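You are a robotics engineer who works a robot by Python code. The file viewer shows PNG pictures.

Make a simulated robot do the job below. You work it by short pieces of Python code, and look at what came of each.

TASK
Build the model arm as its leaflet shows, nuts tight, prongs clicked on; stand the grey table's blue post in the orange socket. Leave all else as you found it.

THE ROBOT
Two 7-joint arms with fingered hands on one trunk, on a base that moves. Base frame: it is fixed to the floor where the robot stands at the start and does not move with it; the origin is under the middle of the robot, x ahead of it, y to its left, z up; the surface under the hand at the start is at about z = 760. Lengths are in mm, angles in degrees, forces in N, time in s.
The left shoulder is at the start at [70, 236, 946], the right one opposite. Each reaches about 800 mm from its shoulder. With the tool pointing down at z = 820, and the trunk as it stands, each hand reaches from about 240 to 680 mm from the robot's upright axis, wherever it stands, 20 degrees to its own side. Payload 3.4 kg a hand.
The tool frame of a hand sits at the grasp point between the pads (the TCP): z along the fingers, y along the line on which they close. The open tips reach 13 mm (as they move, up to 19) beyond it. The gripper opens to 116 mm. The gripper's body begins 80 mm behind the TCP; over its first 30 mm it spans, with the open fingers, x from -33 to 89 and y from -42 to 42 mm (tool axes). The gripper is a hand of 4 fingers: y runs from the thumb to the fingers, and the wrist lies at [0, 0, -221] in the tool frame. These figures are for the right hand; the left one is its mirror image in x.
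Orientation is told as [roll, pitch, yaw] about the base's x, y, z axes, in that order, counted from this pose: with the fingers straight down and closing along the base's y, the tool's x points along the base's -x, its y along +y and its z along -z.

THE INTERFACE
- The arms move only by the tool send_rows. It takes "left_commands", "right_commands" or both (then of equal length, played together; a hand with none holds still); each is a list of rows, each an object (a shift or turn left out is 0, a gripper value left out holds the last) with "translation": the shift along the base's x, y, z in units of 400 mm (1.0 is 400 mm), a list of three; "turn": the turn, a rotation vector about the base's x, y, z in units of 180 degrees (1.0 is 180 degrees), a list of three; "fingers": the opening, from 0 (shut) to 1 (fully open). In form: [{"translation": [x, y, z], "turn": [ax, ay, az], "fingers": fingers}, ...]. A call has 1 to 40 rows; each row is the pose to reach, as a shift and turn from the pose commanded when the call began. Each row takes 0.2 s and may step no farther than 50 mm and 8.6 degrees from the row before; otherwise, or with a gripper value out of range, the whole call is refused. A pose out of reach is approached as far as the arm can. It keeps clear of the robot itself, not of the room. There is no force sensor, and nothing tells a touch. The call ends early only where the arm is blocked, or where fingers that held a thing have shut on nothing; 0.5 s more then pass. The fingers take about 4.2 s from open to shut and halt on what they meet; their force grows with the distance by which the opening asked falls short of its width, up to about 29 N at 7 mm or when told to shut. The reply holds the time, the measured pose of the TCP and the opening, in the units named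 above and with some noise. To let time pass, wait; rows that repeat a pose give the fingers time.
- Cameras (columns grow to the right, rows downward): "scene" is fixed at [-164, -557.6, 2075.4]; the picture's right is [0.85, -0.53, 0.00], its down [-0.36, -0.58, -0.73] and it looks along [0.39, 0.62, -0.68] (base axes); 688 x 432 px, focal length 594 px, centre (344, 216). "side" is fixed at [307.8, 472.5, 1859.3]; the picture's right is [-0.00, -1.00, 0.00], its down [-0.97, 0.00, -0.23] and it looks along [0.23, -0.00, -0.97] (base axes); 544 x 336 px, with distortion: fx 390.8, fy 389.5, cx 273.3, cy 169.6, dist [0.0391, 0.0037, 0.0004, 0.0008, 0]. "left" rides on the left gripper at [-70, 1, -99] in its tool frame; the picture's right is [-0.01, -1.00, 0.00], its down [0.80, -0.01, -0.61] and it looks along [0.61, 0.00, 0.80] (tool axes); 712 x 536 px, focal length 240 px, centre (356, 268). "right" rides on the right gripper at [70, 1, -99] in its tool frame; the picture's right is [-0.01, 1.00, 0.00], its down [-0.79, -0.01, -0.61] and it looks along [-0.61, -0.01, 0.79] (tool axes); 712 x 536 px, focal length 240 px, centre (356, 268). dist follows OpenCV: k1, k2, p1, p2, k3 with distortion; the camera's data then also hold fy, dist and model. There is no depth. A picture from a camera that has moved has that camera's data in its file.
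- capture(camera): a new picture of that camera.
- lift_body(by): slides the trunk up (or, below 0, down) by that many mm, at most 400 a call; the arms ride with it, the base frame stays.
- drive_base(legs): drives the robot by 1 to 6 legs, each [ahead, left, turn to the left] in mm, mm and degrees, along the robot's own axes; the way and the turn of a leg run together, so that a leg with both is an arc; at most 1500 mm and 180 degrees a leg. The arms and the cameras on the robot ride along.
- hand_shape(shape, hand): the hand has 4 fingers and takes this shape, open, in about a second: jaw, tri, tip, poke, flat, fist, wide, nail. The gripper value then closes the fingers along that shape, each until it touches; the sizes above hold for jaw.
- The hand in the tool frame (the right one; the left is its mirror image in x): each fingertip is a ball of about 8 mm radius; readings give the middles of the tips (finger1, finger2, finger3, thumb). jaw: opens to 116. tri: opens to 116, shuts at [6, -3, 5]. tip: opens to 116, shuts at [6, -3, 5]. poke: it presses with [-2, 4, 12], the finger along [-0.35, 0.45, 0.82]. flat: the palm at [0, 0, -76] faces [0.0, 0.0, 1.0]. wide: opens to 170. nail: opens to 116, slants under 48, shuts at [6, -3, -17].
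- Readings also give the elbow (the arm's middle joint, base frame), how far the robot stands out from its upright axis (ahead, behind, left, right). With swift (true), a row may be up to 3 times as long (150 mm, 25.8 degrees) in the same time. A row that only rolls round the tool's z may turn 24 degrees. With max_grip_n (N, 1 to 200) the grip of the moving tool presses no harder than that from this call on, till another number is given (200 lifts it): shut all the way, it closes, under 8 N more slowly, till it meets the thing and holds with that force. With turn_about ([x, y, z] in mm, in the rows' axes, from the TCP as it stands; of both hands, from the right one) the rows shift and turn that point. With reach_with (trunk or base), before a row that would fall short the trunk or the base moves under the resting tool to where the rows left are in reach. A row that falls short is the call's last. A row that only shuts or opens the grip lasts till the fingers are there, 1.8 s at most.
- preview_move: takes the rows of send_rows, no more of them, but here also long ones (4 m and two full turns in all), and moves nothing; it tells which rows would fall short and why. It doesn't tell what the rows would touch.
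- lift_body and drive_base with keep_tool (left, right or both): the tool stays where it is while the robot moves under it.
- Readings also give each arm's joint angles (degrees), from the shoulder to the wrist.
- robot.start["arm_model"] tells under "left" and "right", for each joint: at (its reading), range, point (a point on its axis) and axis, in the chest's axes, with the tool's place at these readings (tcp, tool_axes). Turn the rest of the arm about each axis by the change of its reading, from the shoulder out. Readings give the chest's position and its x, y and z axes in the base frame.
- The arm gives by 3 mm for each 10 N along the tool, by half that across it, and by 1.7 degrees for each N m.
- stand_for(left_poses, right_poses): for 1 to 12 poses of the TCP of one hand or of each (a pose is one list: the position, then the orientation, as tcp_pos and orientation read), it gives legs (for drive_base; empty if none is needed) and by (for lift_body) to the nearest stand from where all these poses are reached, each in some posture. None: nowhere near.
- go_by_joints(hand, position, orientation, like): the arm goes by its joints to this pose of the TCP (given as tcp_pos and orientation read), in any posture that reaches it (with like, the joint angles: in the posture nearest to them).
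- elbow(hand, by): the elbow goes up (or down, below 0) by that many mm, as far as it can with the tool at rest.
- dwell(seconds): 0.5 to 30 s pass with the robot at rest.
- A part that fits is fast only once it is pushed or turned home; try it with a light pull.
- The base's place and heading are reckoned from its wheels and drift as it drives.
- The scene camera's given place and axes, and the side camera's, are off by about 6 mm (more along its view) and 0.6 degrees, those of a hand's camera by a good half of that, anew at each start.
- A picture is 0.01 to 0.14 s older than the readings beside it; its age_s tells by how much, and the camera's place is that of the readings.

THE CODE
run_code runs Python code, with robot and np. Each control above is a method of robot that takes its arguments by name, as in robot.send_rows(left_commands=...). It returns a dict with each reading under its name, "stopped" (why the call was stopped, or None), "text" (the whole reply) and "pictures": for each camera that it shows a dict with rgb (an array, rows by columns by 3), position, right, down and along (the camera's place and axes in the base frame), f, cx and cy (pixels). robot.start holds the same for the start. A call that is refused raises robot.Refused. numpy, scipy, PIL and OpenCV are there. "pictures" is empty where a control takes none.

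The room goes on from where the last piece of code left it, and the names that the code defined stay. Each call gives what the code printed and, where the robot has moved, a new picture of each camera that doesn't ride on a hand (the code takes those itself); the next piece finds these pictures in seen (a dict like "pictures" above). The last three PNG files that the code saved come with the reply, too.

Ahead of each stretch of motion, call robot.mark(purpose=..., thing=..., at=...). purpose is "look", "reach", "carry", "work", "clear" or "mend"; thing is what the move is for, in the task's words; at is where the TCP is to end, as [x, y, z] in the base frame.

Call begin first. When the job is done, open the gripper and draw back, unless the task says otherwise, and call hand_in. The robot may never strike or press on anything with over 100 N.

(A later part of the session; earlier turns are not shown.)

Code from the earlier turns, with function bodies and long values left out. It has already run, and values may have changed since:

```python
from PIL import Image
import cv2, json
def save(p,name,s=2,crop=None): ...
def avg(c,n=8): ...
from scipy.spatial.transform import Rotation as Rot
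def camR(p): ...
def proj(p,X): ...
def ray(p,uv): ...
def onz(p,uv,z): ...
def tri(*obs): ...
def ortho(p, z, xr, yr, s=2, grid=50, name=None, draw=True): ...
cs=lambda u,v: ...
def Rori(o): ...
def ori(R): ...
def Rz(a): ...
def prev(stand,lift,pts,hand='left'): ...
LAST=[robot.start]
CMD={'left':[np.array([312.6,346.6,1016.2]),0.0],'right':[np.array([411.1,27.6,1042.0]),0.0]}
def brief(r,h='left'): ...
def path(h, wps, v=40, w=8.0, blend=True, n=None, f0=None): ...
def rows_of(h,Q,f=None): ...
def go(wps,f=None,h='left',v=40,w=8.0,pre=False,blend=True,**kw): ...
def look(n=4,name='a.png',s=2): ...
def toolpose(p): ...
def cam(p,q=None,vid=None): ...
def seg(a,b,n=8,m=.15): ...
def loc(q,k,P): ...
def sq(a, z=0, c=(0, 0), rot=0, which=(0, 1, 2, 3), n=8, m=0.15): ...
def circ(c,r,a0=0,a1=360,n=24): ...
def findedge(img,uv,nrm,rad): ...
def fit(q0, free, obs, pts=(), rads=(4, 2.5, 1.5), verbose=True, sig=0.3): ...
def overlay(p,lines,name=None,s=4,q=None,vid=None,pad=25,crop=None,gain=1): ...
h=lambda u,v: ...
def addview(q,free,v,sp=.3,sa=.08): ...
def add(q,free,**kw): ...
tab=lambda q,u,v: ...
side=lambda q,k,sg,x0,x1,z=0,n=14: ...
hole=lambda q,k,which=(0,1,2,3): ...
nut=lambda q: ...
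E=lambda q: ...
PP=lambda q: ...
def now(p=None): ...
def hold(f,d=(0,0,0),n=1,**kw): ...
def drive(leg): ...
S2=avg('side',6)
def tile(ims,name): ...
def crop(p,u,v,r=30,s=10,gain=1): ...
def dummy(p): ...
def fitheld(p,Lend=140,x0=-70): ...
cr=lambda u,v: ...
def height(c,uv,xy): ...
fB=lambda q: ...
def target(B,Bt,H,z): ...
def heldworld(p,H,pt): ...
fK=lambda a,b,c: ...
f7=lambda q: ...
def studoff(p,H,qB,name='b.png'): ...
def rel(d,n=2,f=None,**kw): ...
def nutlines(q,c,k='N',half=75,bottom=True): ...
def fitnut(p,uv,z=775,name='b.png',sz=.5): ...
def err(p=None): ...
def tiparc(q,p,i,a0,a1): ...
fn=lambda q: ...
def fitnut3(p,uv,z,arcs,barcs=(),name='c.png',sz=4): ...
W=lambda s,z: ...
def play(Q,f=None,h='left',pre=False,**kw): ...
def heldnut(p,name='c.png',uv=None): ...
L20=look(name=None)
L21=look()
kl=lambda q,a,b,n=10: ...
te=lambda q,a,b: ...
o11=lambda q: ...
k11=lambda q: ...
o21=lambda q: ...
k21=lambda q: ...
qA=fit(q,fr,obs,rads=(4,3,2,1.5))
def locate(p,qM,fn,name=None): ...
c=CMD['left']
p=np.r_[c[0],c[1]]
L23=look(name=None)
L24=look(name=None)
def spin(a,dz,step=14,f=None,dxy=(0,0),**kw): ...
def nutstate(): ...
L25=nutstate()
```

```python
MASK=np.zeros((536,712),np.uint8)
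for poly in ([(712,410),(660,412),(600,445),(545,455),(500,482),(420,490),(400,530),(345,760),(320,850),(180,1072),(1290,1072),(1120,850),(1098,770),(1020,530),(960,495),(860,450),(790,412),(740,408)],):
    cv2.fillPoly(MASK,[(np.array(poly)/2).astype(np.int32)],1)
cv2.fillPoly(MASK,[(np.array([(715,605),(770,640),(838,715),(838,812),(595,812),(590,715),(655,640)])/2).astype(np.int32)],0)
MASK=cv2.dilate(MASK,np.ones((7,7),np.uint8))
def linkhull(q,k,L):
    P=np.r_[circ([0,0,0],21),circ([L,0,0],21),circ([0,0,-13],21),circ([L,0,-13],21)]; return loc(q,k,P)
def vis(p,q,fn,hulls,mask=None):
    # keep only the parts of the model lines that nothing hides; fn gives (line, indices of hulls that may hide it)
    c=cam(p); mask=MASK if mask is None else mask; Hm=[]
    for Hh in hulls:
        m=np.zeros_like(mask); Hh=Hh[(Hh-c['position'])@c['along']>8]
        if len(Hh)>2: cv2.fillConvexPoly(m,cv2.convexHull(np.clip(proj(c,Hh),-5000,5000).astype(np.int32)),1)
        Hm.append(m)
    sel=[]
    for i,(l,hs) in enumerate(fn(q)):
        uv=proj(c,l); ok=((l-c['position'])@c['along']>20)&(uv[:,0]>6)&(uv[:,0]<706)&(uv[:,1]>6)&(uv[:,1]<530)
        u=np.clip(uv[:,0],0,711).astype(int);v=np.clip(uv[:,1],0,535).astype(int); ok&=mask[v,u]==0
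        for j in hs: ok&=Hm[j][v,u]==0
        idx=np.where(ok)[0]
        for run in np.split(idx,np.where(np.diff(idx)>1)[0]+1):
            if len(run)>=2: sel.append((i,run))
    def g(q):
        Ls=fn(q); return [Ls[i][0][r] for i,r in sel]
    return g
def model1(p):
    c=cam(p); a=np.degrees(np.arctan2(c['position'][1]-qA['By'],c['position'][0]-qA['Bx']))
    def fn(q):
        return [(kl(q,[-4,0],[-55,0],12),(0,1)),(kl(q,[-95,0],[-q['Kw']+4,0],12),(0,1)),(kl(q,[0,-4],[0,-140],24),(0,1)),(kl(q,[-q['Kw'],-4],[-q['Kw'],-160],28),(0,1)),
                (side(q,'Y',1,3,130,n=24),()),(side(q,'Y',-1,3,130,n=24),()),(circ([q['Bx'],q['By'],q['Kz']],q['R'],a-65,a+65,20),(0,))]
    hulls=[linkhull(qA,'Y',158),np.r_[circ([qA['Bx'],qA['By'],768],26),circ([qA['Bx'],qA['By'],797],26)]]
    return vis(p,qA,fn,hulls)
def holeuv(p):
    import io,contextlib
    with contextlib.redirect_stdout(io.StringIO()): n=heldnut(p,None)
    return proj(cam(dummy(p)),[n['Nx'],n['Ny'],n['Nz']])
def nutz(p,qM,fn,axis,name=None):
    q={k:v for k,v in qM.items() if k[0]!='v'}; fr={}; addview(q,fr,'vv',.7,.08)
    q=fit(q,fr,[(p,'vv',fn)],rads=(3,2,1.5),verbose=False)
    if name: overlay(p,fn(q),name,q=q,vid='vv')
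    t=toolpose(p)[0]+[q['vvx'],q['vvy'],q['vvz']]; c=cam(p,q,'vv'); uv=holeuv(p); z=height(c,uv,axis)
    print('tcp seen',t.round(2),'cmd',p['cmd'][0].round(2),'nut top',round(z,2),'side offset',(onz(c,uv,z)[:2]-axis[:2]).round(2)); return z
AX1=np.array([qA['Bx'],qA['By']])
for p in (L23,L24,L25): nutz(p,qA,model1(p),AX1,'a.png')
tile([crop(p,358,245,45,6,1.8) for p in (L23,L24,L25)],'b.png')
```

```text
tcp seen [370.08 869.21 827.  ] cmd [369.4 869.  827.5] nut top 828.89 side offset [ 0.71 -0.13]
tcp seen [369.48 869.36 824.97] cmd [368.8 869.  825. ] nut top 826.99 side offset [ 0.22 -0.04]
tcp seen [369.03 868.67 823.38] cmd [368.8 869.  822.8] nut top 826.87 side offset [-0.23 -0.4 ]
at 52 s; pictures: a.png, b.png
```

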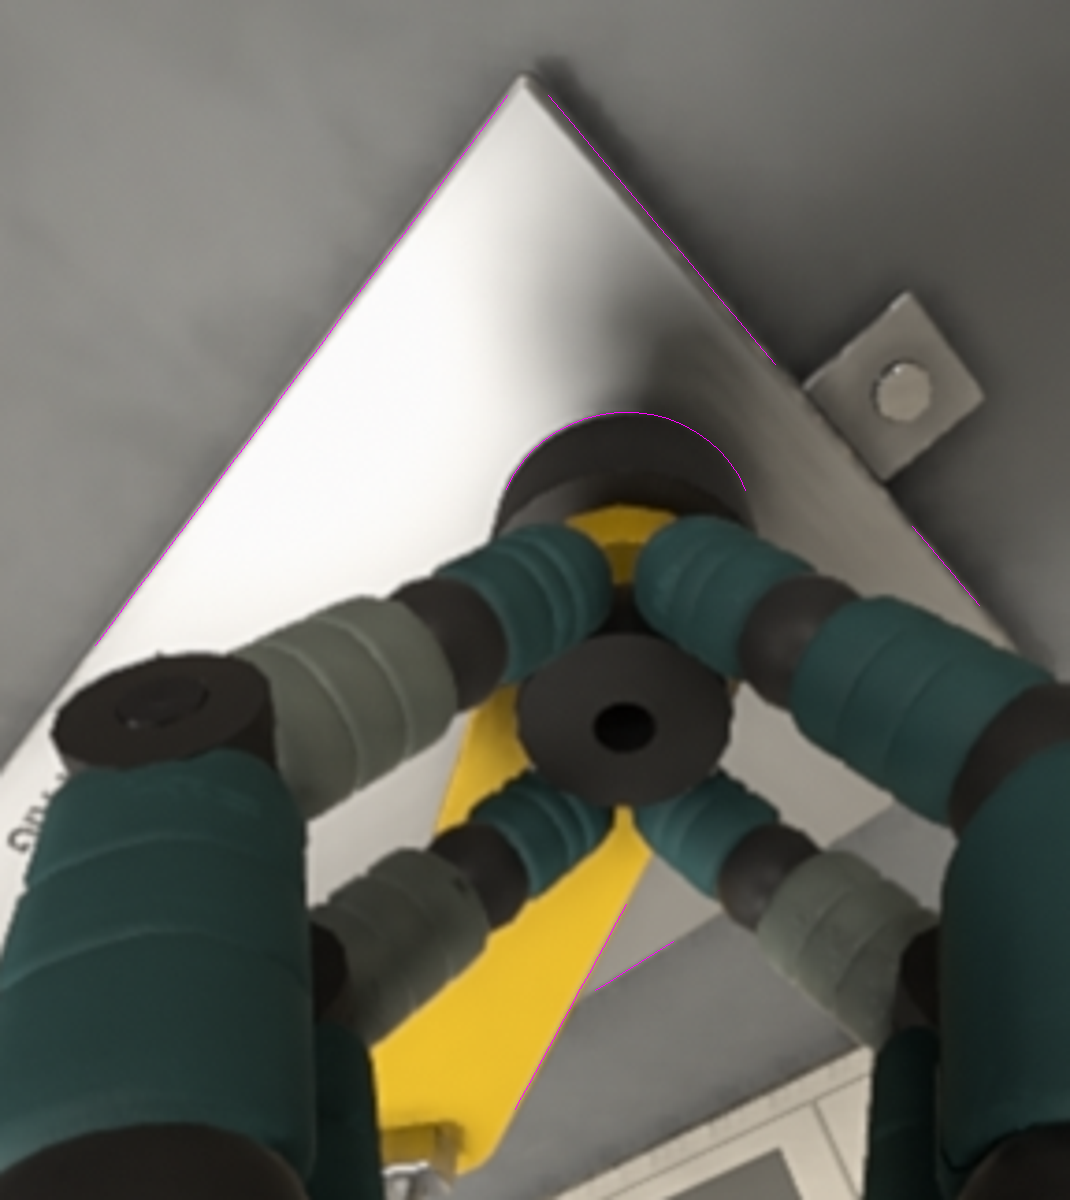

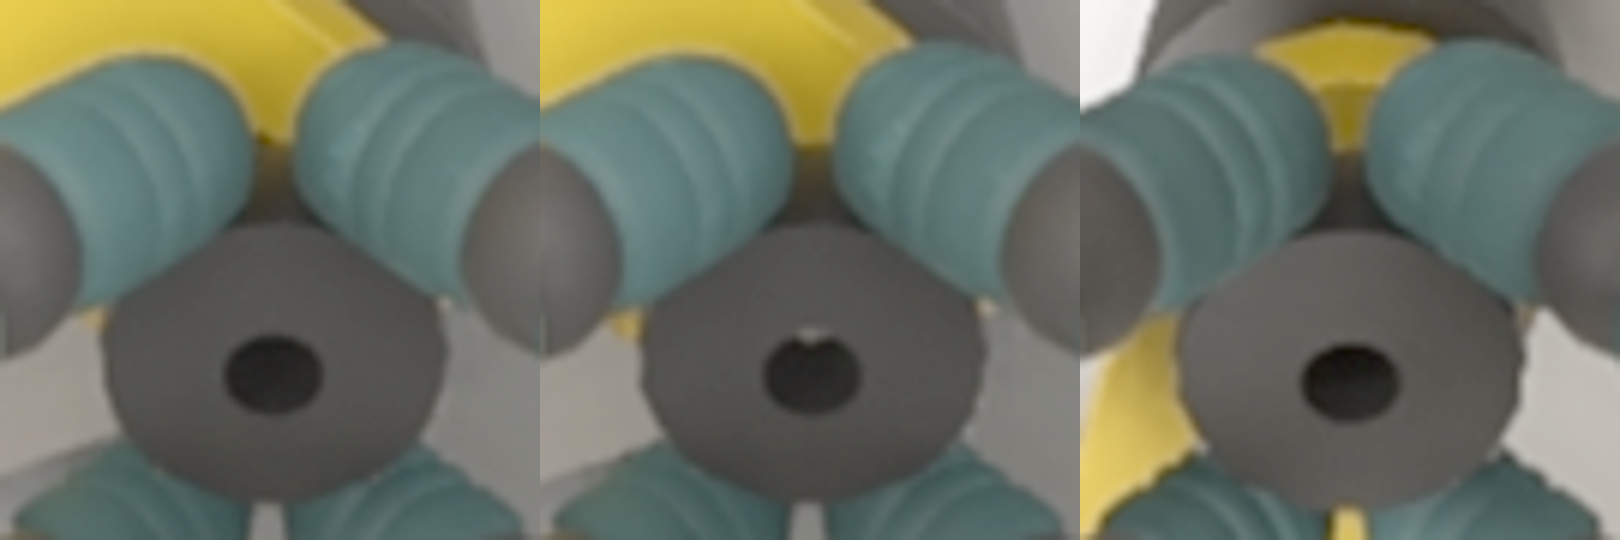

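```python
import io,contextlib
def quiet(f,*a,**k):
    with contextlib.redirect_stdout(io.StringIO()): return f(*a,**k)
def polar(p,n=None):
    n=quiet(heldnut,p,None) if n is None else n; c=cam(dummy(p)); th=np.radians(np.arange(0,360,.25)); r=np.arange(12,17,.03)
    X=np.stack([n['Nx']+r[:,None]*np.cos(th),n['Ny']+r[:,None]*np.sin(th),np.full((len(r),len(th)),n['Nz'])],-1); uv=(proj(c,X)-.5).astype(np.float32)
    a=cv2.remap(p['rgb'],uv[...,0],uv[...,1],cv2.INTER_CUBIC); return (255*(a/255.)**.55).astype(np.uint8)
Image.fromarray(np.concatenate([polar(p) for p in (L20,L21,L24,L25)])).save('a.png')
c=cam(L25); dr=c['position'][:2]-AX1; dr/=np.linalg.norm(dr)
col=L25['rgb'][195:245,356:359].mean(1).round(); print([(195+i,*map(int,v)) for i,v in enumerate(col)])
print('link bottom',height(c,(357.5,203.8),AX1+dr*18.7),'link top',height(c,(357.5,213.7),AX1+dr*18.7),'nut bottom',height(c,(357.5,225),AX1+dr*14.5),'nut top',height(c,(357.5,238.3),AX1+dr*14.5))
```

```text
[(195, 35, 33, 29), (196, 33, 30, 26), (197, 31, 28, 24), (198, 30, 27, 22), (199, 28, 25, 20), (200, 26, 23, 18), (201, 24, 20, 14), (202, 24, 18, 6), (203, 43, 31, 4), (204, 87, 67, 17), (205, 123, 96, 23), (206, 132, 101, 16), (207, 132, 100, 10), (208, 135, 102, 10), (209, 136, 103, 11), (210, 139, 106, 12), (211, 140, 107, 15), (212, 138, 107, 20), (213, 125, 97, 21), (214, 98, 75, 11), (215, 85, 64, 8), (216, 83, 64, 9), (217, 82, 63, 8), (218, 82, 63, 7), (219, 82, 62, 7), (220, 80, 62, 6), (221, 80, 62, 7), (222, 80, 62, 10), (223, 79, 62, 16), (224, 69, 55, 20), (225, 46, 36, 16), (226, 31, 25, 14), (227, 27, 22, 15), (228, 24, 21, 15), (229, 21, 19, 14), (230, 18, 17, 12), (231, 16, 15, 12), (232, 16, 14, 12), (233, 15, 14, 12), (234, 16, 14, 12), (235, 15, 15, 12), (236, 15, 14, 13), (237, 16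, 15, 13), (238, 27, 26, 23), (239, 43, 41, 38), (240, 45, 43, 40), (241, 44, 42, 39), (242, 44, 42, 39), (243, 44, 42, 38), (244, 44, 42, 39)]
link bottom 799.8532011133456 link top 812.3103153052771 nut bottom 816.4020071845915 nut top 829.3733558677562
at 52 s; pictures: a.png
```

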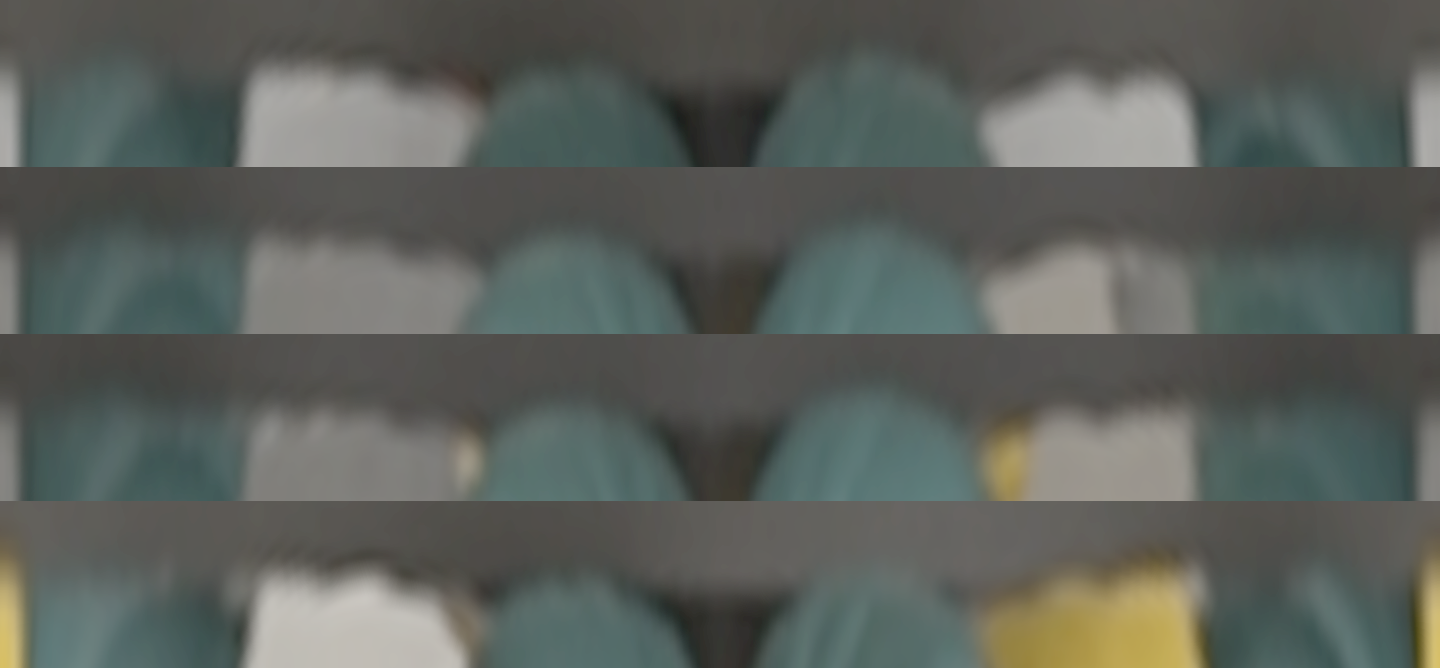

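```python
spin(-208,-1.5,max_grip_n=12)
L26=nutstate(); nutz(L26,qA,model1(L26),AX1,'b.png')
```

```text
t 55.7 stop None | tcp [369.9, 869.3, 821.3] ori [0.2, 0.3, -59.9] w 11.9 | q [-47.2, 73.2, 52.2, 95.4, -101.3, 94.6, -157.6] elb [69.8, 801.0, 1026.9] chest z 1075.9
actual [370.35 869.3  821.78] [  0.16   0.3  -59.89] actual-cmd [1.55 0.3  0.48 0.11]
Nx=-0.15(0.32) Ny=0.11(0.05) Nz=4.42(0.43) Nr=14.50(0.03) nr=4.15(0.03) Np=0.63(0.51) Nq=0.83(0.81)
med px [0.11]
nut top 826.2 tips [[-18.6, 8.3, 2.0], [19.3, 6.6, 0.7], [19.2, -7.6, 2.1], [-19.1, -8.6, 2.0]]
tcp seen [369.49 869.44 821.98] cmd [368.8 869.  821.3] nut top 825.84 side offset [0.16 0.1 ]
at 56 s; pictures: scene, side, a.png, c.png, b.png
```

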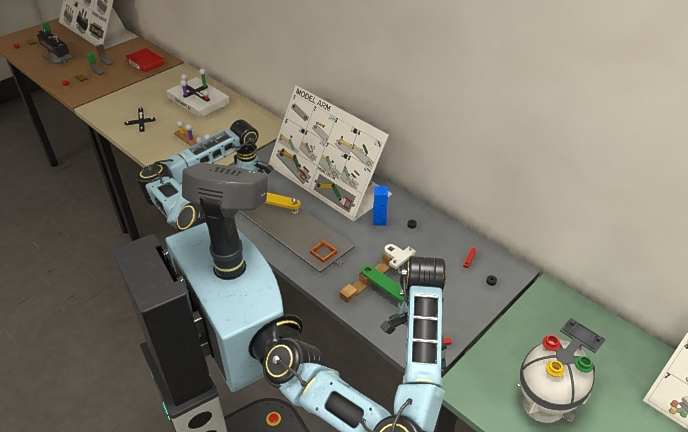

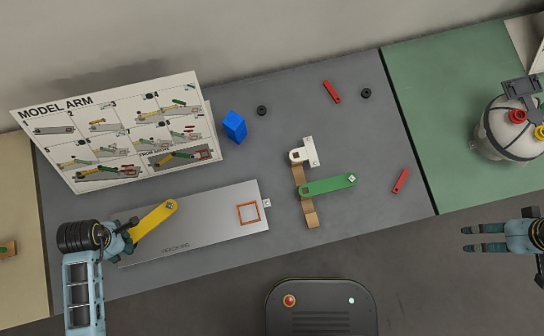

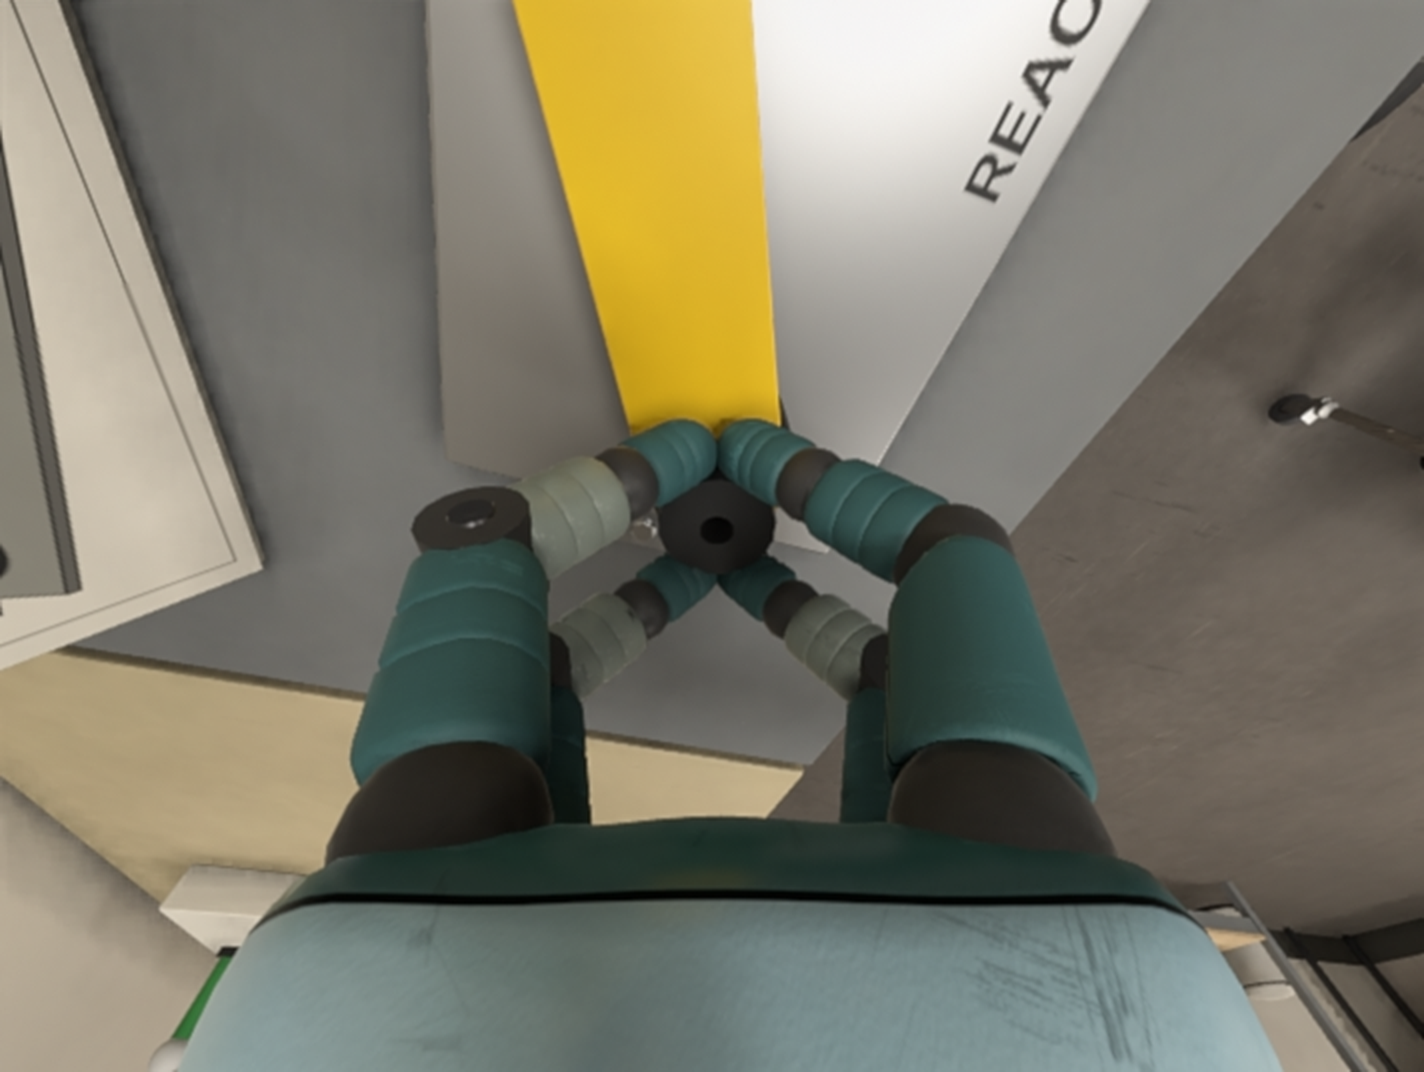

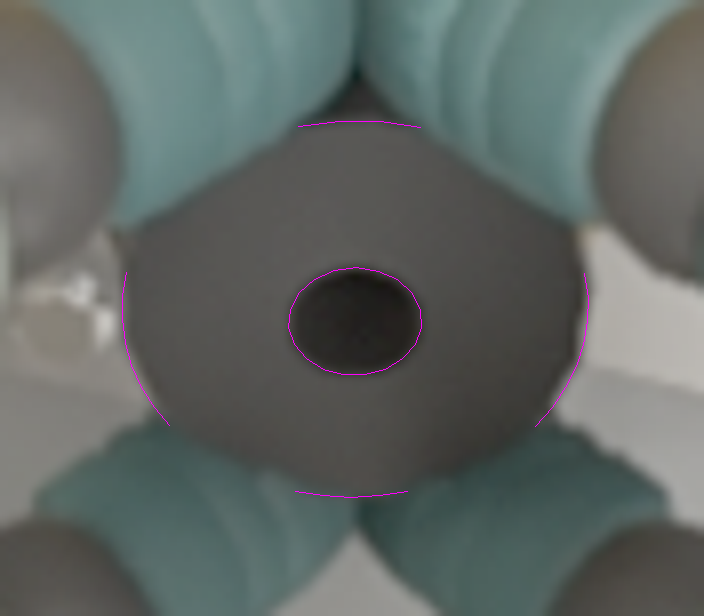

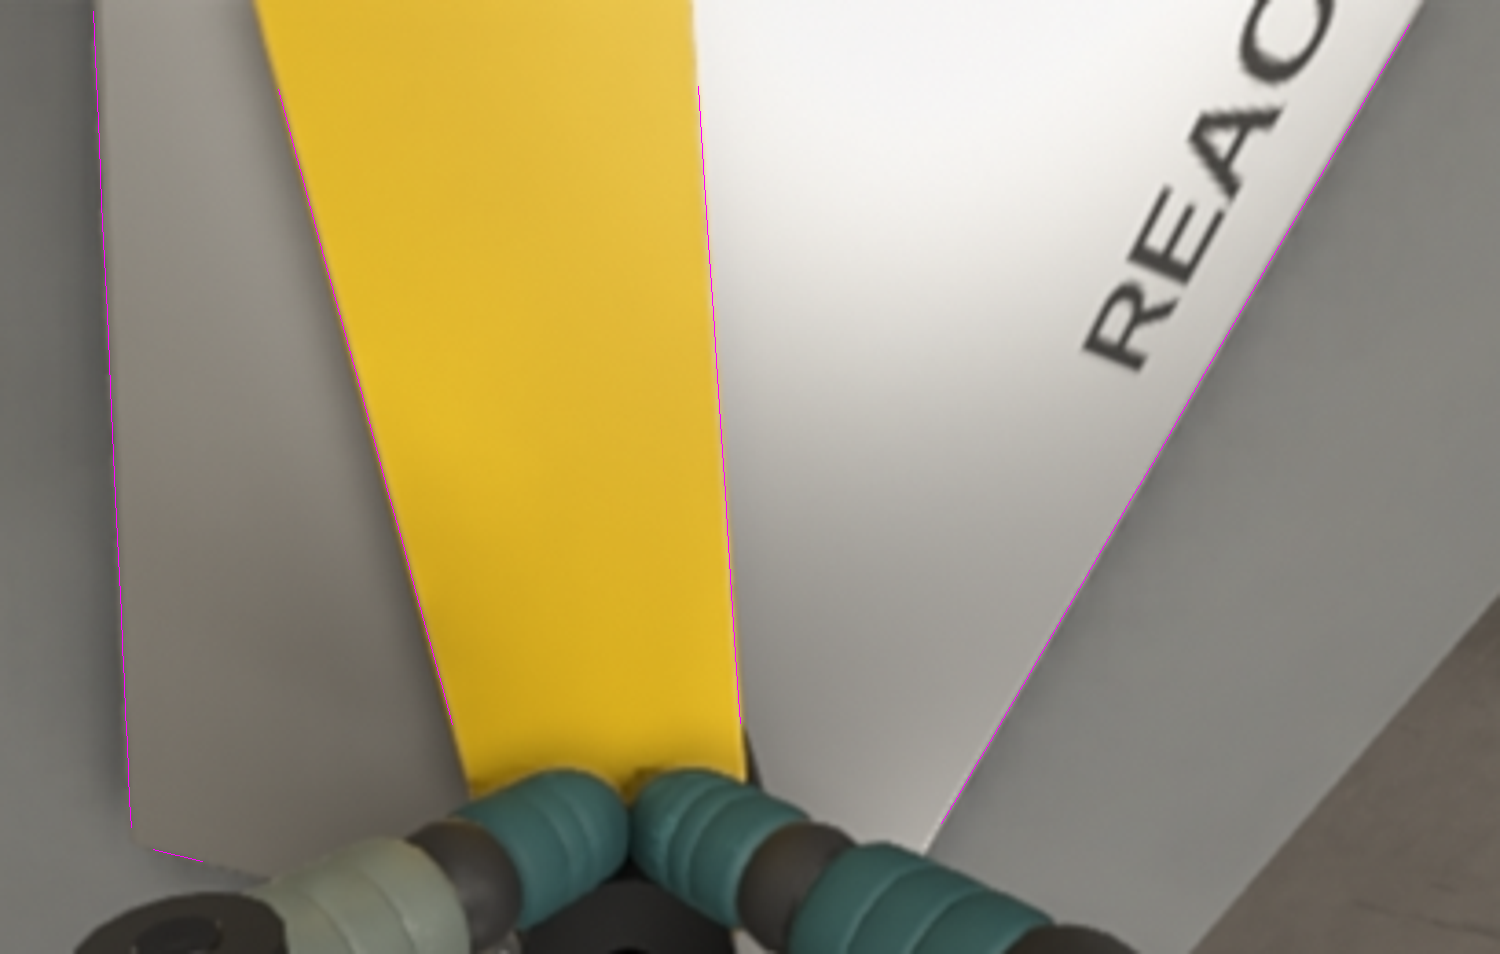

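```python
def rewind(a,dz=0,dxy=(0,0),op=.17):
    c=CMD['left']; p=np.r_[c[0],c[1]]; p1=p+[dxy[0],dxy[1],dz,0]
    CMD['left']=[p1[:3],p1[3]]; Q=path('left',[p1+[0,0,0,a]],w=23); CMD['left']=c
    hold(op); return play(Q,swift=True)
rewind(322,dz=1.0,dxy=(-.3,0))
e=err(); L27=look(); print(LAST[-1]['left_fingertips'])
def holeuv(p):
    n=quiet(heldnut,p,None); return proj(cam(dummy(p)),[n['Nx'],n['Ny'],n['Nz']])
nutz(L27,qA,model1(L27),AX1)
qN=fitnut(L27,holeuv(L27),z=826,sz=2)
tile([crop(L27,358,245,50,10,1.8)],'c.png')
```

```text
t 57.0 stop None | tcp [369.3, 867.9, 821.0] ori [0.1, 0.2, -60.0] w 18.7 | q [-47.2, 73.0, 52.1, 95.5, -101.2, 94.5, -157.8] elb [70.5, 801.1, 1023.6] chest z 1075.8
t 58.8 stop stopped in row 7 (left hand): the arm was blocked; the commanded pose is now the measured one | tcp [362.6, 862.3, 819.4] ori [-0.1, 2.7, 31.6] w 23.6 | q [-42.3, 71.1, 49.3, 96.3, -102.1, 98.9, -66.0] elb [70.7, 798.7, 1012.9] chest z 1076.6
actual [362.67 861.77 820.06] [-0.15  2.62 31.49] actual-cmd [ 0.07 -0.53  0.66 -0.11]
[[-19.0, 24.2, 5.2], [20.0, 19.9, 5.1], [19.4, -20.2, 5.2], [-21.0, -11.5, 0.7]]
tcp seen [363.11 861.36 820.21] cmd [362.6 862.3 819.4] nut top 827.78 side offset [ 0. -0.]
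Nx=367.54(0.68) Ny=868.79(0.39) Nz=826.90(1.02) Nr=14.52(0.16) nr=4.22(0.06) nh=15.23(0.33)
med px [0.07]
at 59 s; pictures: scene, side, a.png, b.png, c.png
```

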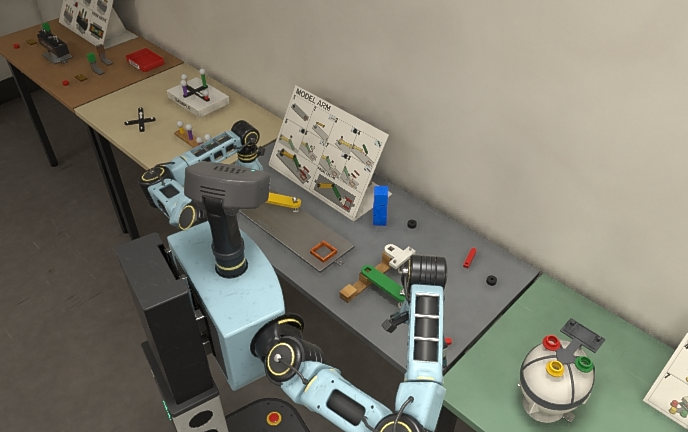

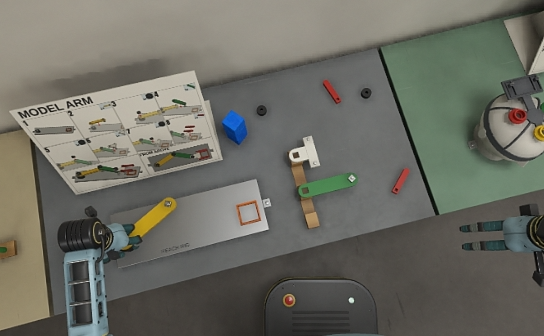

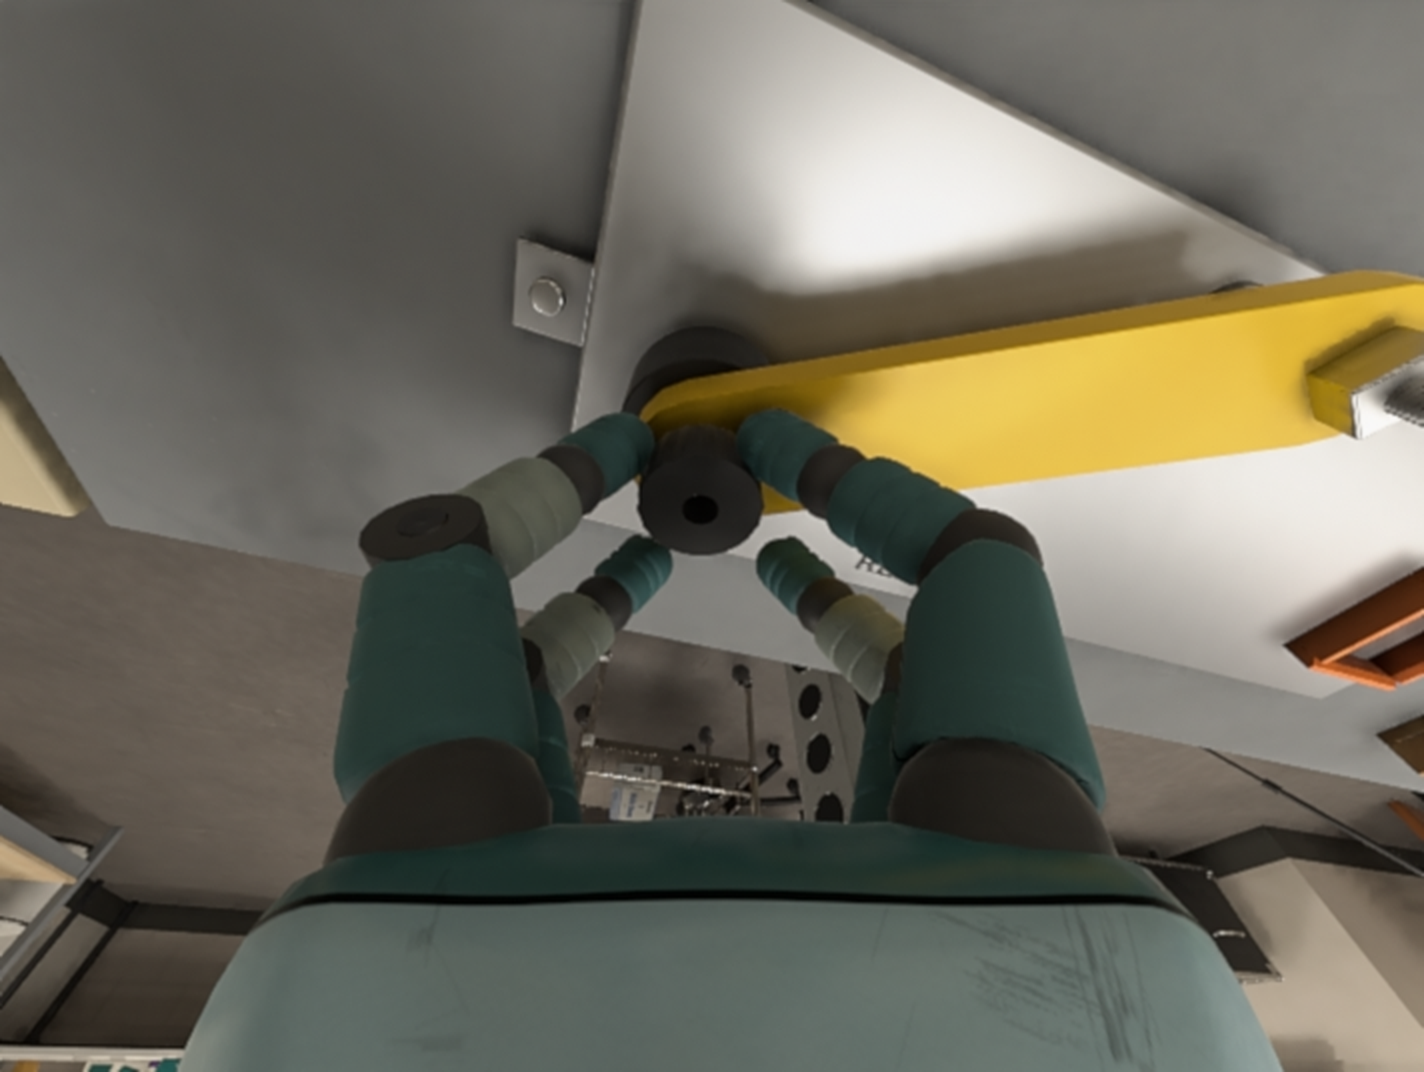

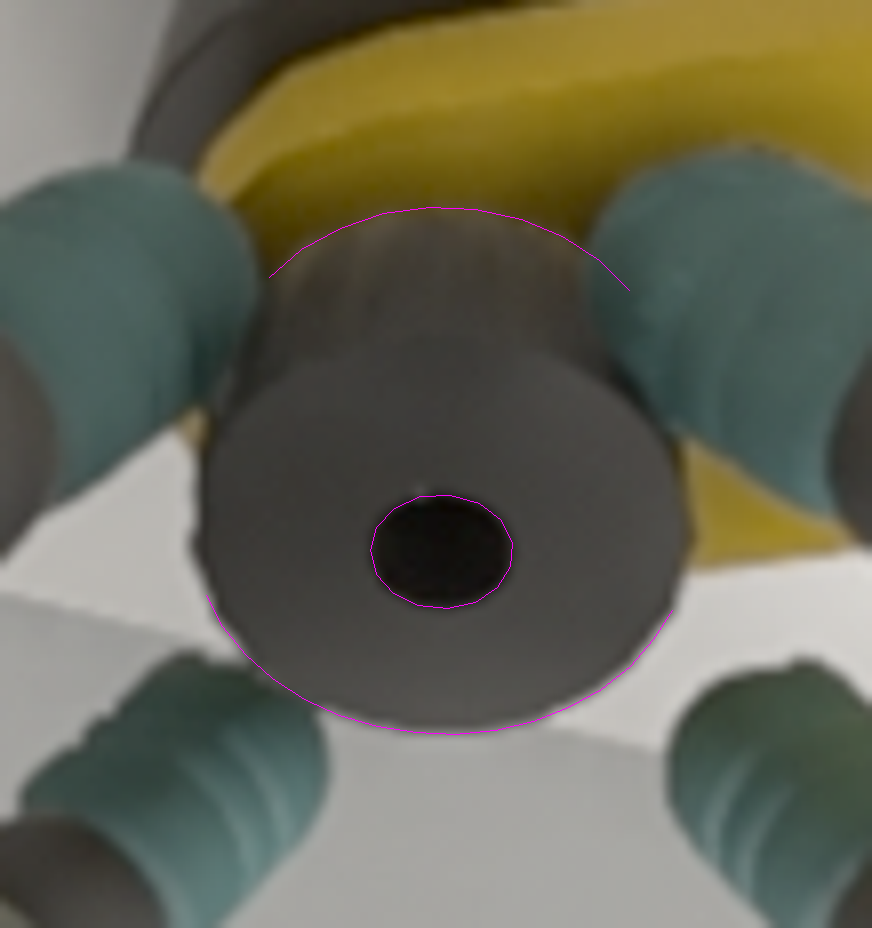

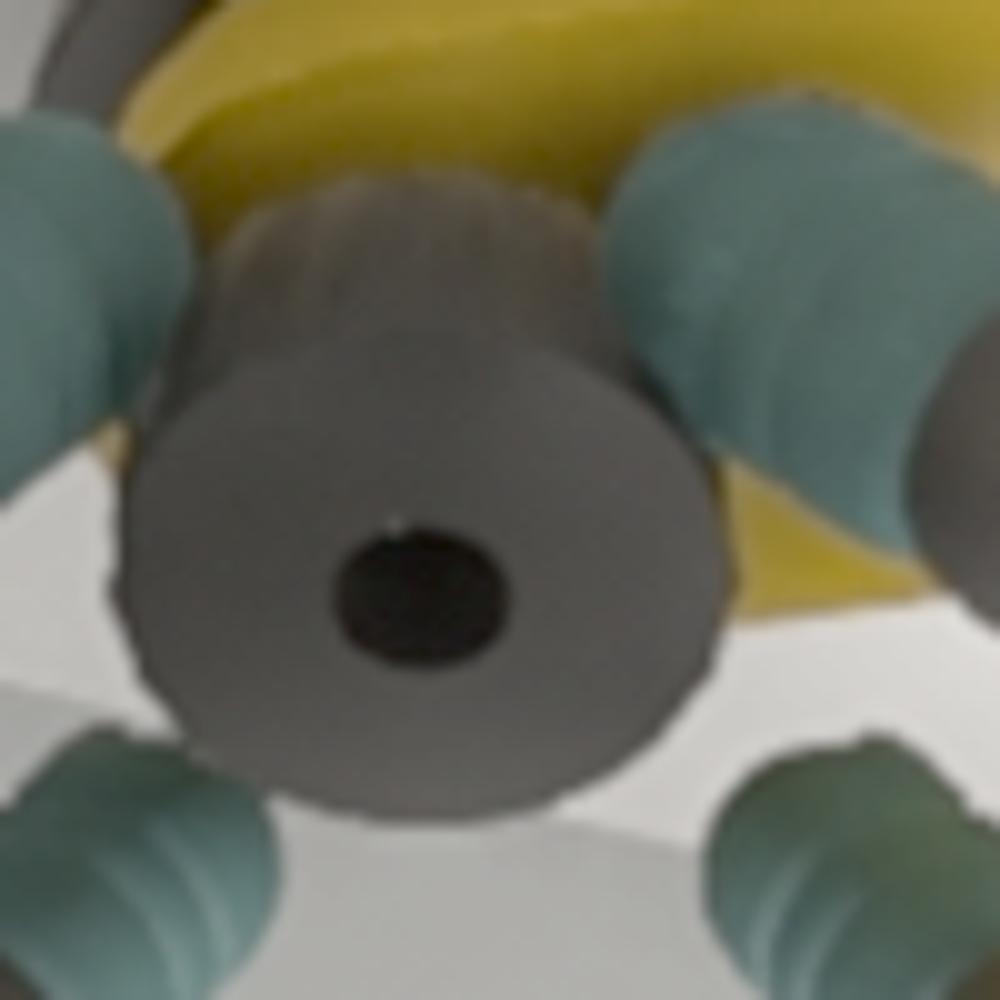

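```python
print(LAST[-1]['text']); print(LAST[-2]['text'])
for r in LAST[-12:]: print(r['t'],r['robot x, y, heading'],r['right_tcp_pos'],r['chest position'],r['chest axes'][2])
S3=avg('side',4)
tile([crop(S2,480,235,60,6),crop(S3,480,235,60,6)],'b.png')
overlay(L27,model1(L27)(qA),'a.png')
```

```text
t: 58.8
left_tcp_pos: [362.6, 862.3, 819.4]
left_orientation: [-0.1, 2.7, 31.6]
left_grip_width: 23.6
left_shape: tri
left_fingertips: [[-19.0, 24.2, 5.2], [20.0, 19.9, 5.1], [19.4, -20.2, 5.2], [-21.0, -11.5, 0.7]]
left_joint angles: [-42.3, 71.1, 49.3, 96.3, -102.1, 98.9, -66.0]
left_elbow: [70.7, 798.7, 1012.9]
right_tcp_pos: [360.7, 3.6, 1019.3]
right_orientation: [-0.1, 0.3, -0.3]
right_grip_width: 115.8
right_shape: jaw
right_fingertips: [[18.8, 65.6, 5.0], [-19.9, 66.1, 5.7], [-19.2, -66.4, 4.5], [19.1, -66.3, 4.8]]
right_joint angles: [126.2, 78.5, -93.7, 126.7, -64.2, 110.6, 142.6]
right_elbow: [165.9, -201.0, 1124.6]
left joints allow a turn about the tool's z of: [100.0, -240.0]
trunk travel left (down, up): [-583.0, 357.0]
robot x, y, heading: [31.2, 295.1, -0.0]
stands out: [419.0, 263.0, 633.0, 563.0]
chest position: [35.3, 296.1, 1076.6]
chest axes: [[1.0, -0.005, -0.0035], [0.005, 1.0, -0.0009], [0.0035, 0.0009, 1.0]]
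stopped in row 7 (left hand): the arm was blocked; the commanded pose is now the measured one
t: 57.0
left_tcp_pos: [369.3, 867.9, 821.0]
left_orientation: [0.1, 0.2, -60.0]
left_grip_width: 18.7
left_shape: tri
left_fingertips: [[-18.5, 16.0, 3.2], [18.9, 19.1, 5.5], [19.2, -17.8, 5.3], [-17.7, -17.6, 4.3]]
left_joint angles: [-47.2, 73.0, 52.1, 95.5, -101.2, 94.5, -157.8]
left_elbow: [70.5, 801.1, 1023.6]
right_tcp_pos: [358.3, 2.3, 1020.4]
right_orientation: [0.0, 0.1, -0.3]
right_grip_width: 115.8
right_shape: jaw
right_fingertips: [[18.8, 65.6, 5.0], [-19.9, 66.1, 5.7], [-19.2, -66.4, 4.5], [19.1, -66.3, 4.8]]
right_joint angles: [126.2, 78.5, -93.7, 126.6, -64.1, 110.7, 142.6]
right_elbow: [164.9, -204.0, 1125.1]
left joints allow a turn about the tool's z of: [10.0, -340.0]
trunk travel left (down, up): [-583.0, 357.0]
robot x, y, heading: [28.2, 295.9, -0.1]
stands out: [399.0, 263.0, 627.0, 564.0]
chest position: [30.7, 294.7, 1075.8]
chest axes: [[1.0, -0.0035, -0.0008], [0.0035, 1.0, 0.0001], [0.0008, -0.0001, 1.0]]
37.9 [28.3, 296.2, -0.1] [358.7, 1.8, 1019.7] [30.6, 294.2, 1076.4] [0.0009, -0.0004, 1.0]
40.1 [28.2, 296.0, -0.1] [358.8, 1.1, 1018.8] [32.9, 294.9, 1076.4] [0.0019, -0.0008, 1.0]
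41.0 [28.2, 296.0, -0.1] [358.8, 1.5, 1019.0] [32.9, 295.3, 1076.5] [0.0019, -0.0005, 1.0]
42.5 [28.2, 296.0, -0.1] [358.9, 1.4, 1018.9] [33.0, 295.2, 1076.4] [0.0021, -0.0005, 1.0]
46.3 [28.2, 296.0, -0.1] [358.6, 2.5, 1020.5] [31.3, 295.5, 1076.4] [0.0014, 0.0006, 1.0]
47.6 [28.2, 296.0, -0.1] [358.5, 2.5, 1020.6] [31.2, 295.5, 1076.5] [0.0013, 0.0005, 1.0]
48.7 [28.2, 296.0, -0.1] [358.5, 2.5, 1020.6] [31.1, 295.5, 1076.4] [0.0012, 0.0006, 1.0]
49.3 [28.2, 296.0, -0.1] [358.6, 2.4, 1020.5] [31.3, 295.4, 1076.5] [0.0014, 0.0005, 1.0]
51.8 [28.2, 296.0, -0.1] [357.2, 0.7, 1020.0] [32.1, 295.4, 1076.7] [0.0007, -0.0004, 1.0]
55.7 [28.2, 296.0, -0.1] [358.2, 2.7, 1020.5] [30.5, 295.1, 1075.9] [0.0007, 0.0001, 1.0]
57.0 [28.2, 295.9, -0.1] [358.3, 2.3, 1020.4] [30.7, 294.7, 1075.8] [0.0008, -0.0001, 1.0]
58.8 [31.2, 295.1, -0.0] [360.7, 3.6, 1019.3] [35.3, 296.1, 1076.6] [0.0035, 0.0009, 1.0]
at 59 s; pictures: b.png, a.png
```

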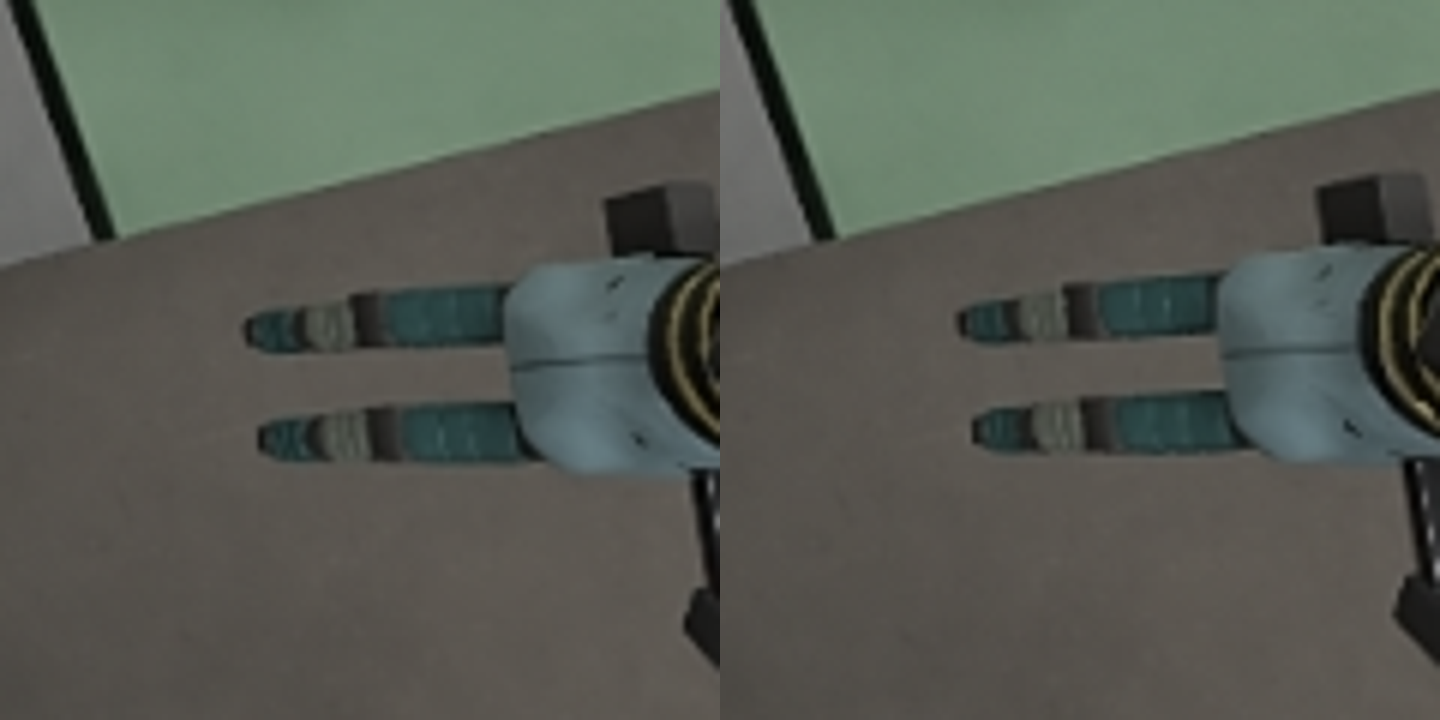

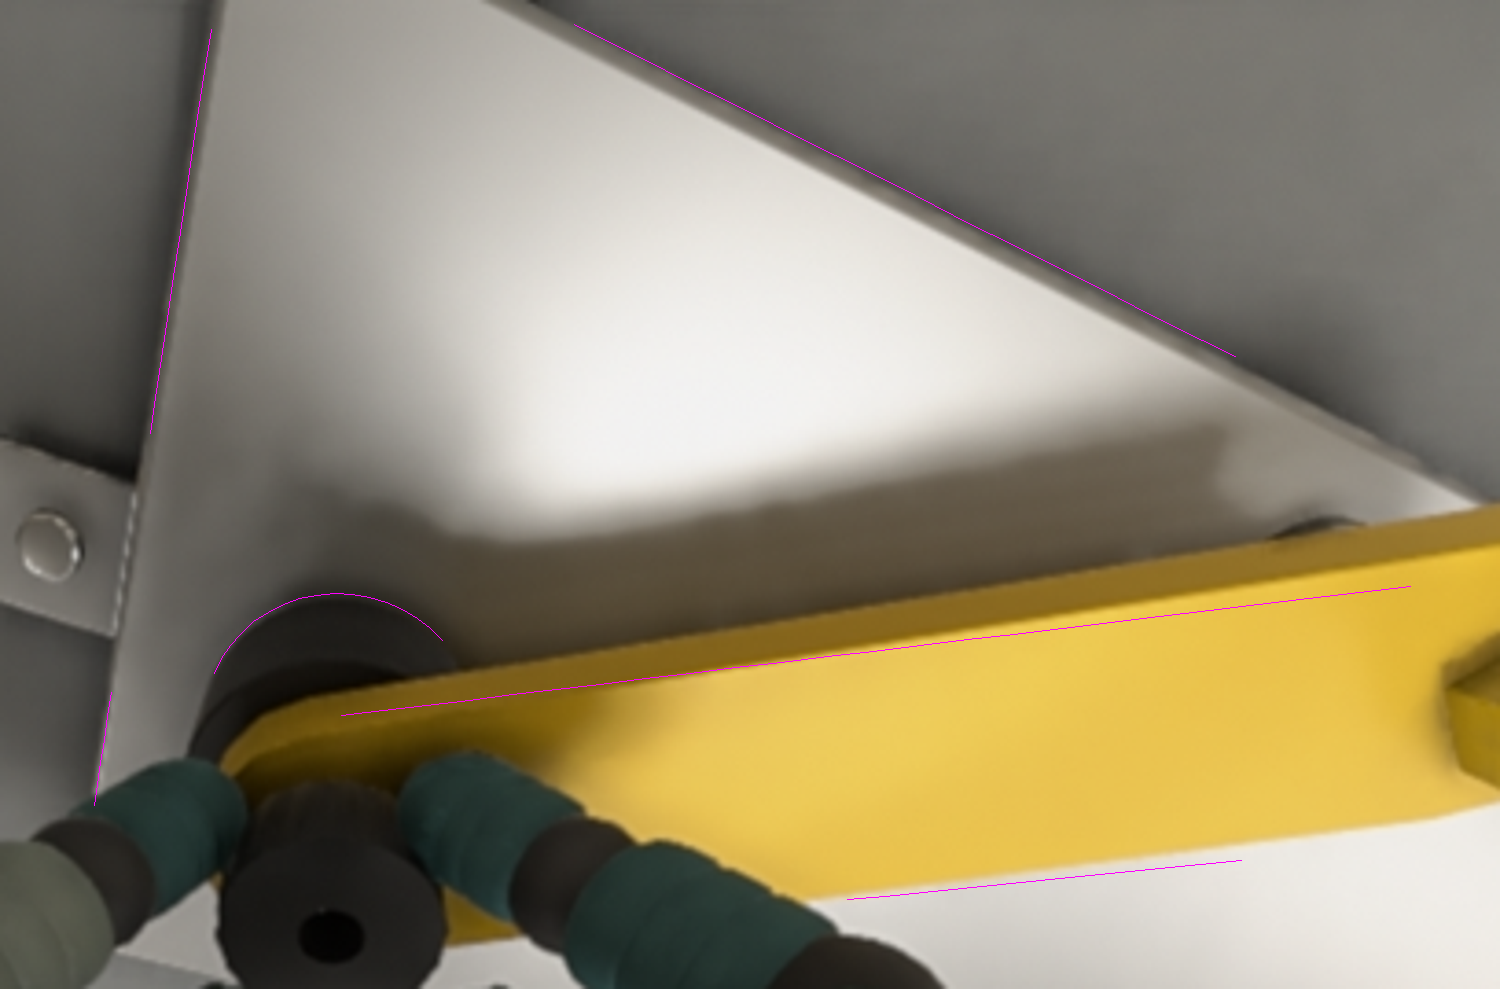

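```python
def level(target,n=5,f=None,zfirst=True):
    # after a stop: go from the measured (tilted) pose to an upright one
    r=LAST[-1]; p=robot.capture(camera='left')['pictures']['left']; t,R=toolpose(p)
    t=(t+r['left_tcp_pos'])/2; Rm=Rot.from_matrix([R,Rori(r['left_orientation'])]).mean().as_matrix()
    rv=Rot.from_matrix(Rori([0,0,target[3]])@Rm.T).as_rotvec(degrees=True); d=np.array(target[:3])-t; rows=[]
    for i in range(n):
        s=(i+1)/n; dd=d*s
        if zfirst: dd[2]=d[2]*min(1,1.6*s)
        rows.append(dict(translation=list(dd/400),turn=list(rv*s/180)))
        if f is not None: rows[-1]['fingers']=f
    r=robot.send_rows(left_commands=rows); CMD['left']=[np.array(target[:3],float),float(target[3])]; brief(r); return r
robot.mark(purpose='mend',thing='first nut',at=[369,869.3,828])
level([368.6,869.4,828,28],f=.22)
e=err(); L28=look(); print(LAST[-1]['left_fingertips'],LAST[-1]['robot x, y, heading'])
qN=fitnut(L28,holeuv(L28),z=826,sz=2)
```

```text
t 61.3 stop None | tcp [361.7, 867.6, 825.0] ori [0.2, 0.1, 28.7] w 24.2 | q [-42.2, 70.1, 50.8, 97.1, -104.0, 98.3, -69.6] elb [66.0, 795.8, 1012.6] chest z 1075.9
actual [361.48 867.22 825.49] [ 0.15  0.15 28.67] actual-cmd [-7.12 -2.18 -2.51  0.67]
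[[-19.4, 20.0, 6.0], [18.3, 21.3, 4.6], [18.9, -21.6, 5.3], [-18.2, -21.6, 5.2]] [29.3, 295.8, -0.2]
Nx=367.36(0.63) Ny=868.14(0.39) Nz=826.21(1.10) Nr=14.49(0.16) nr=4.20(0.06) nh=15.07(0.36)
med px [0.06]
at 61 s; pictures: scene, side, a.png, b.png
```

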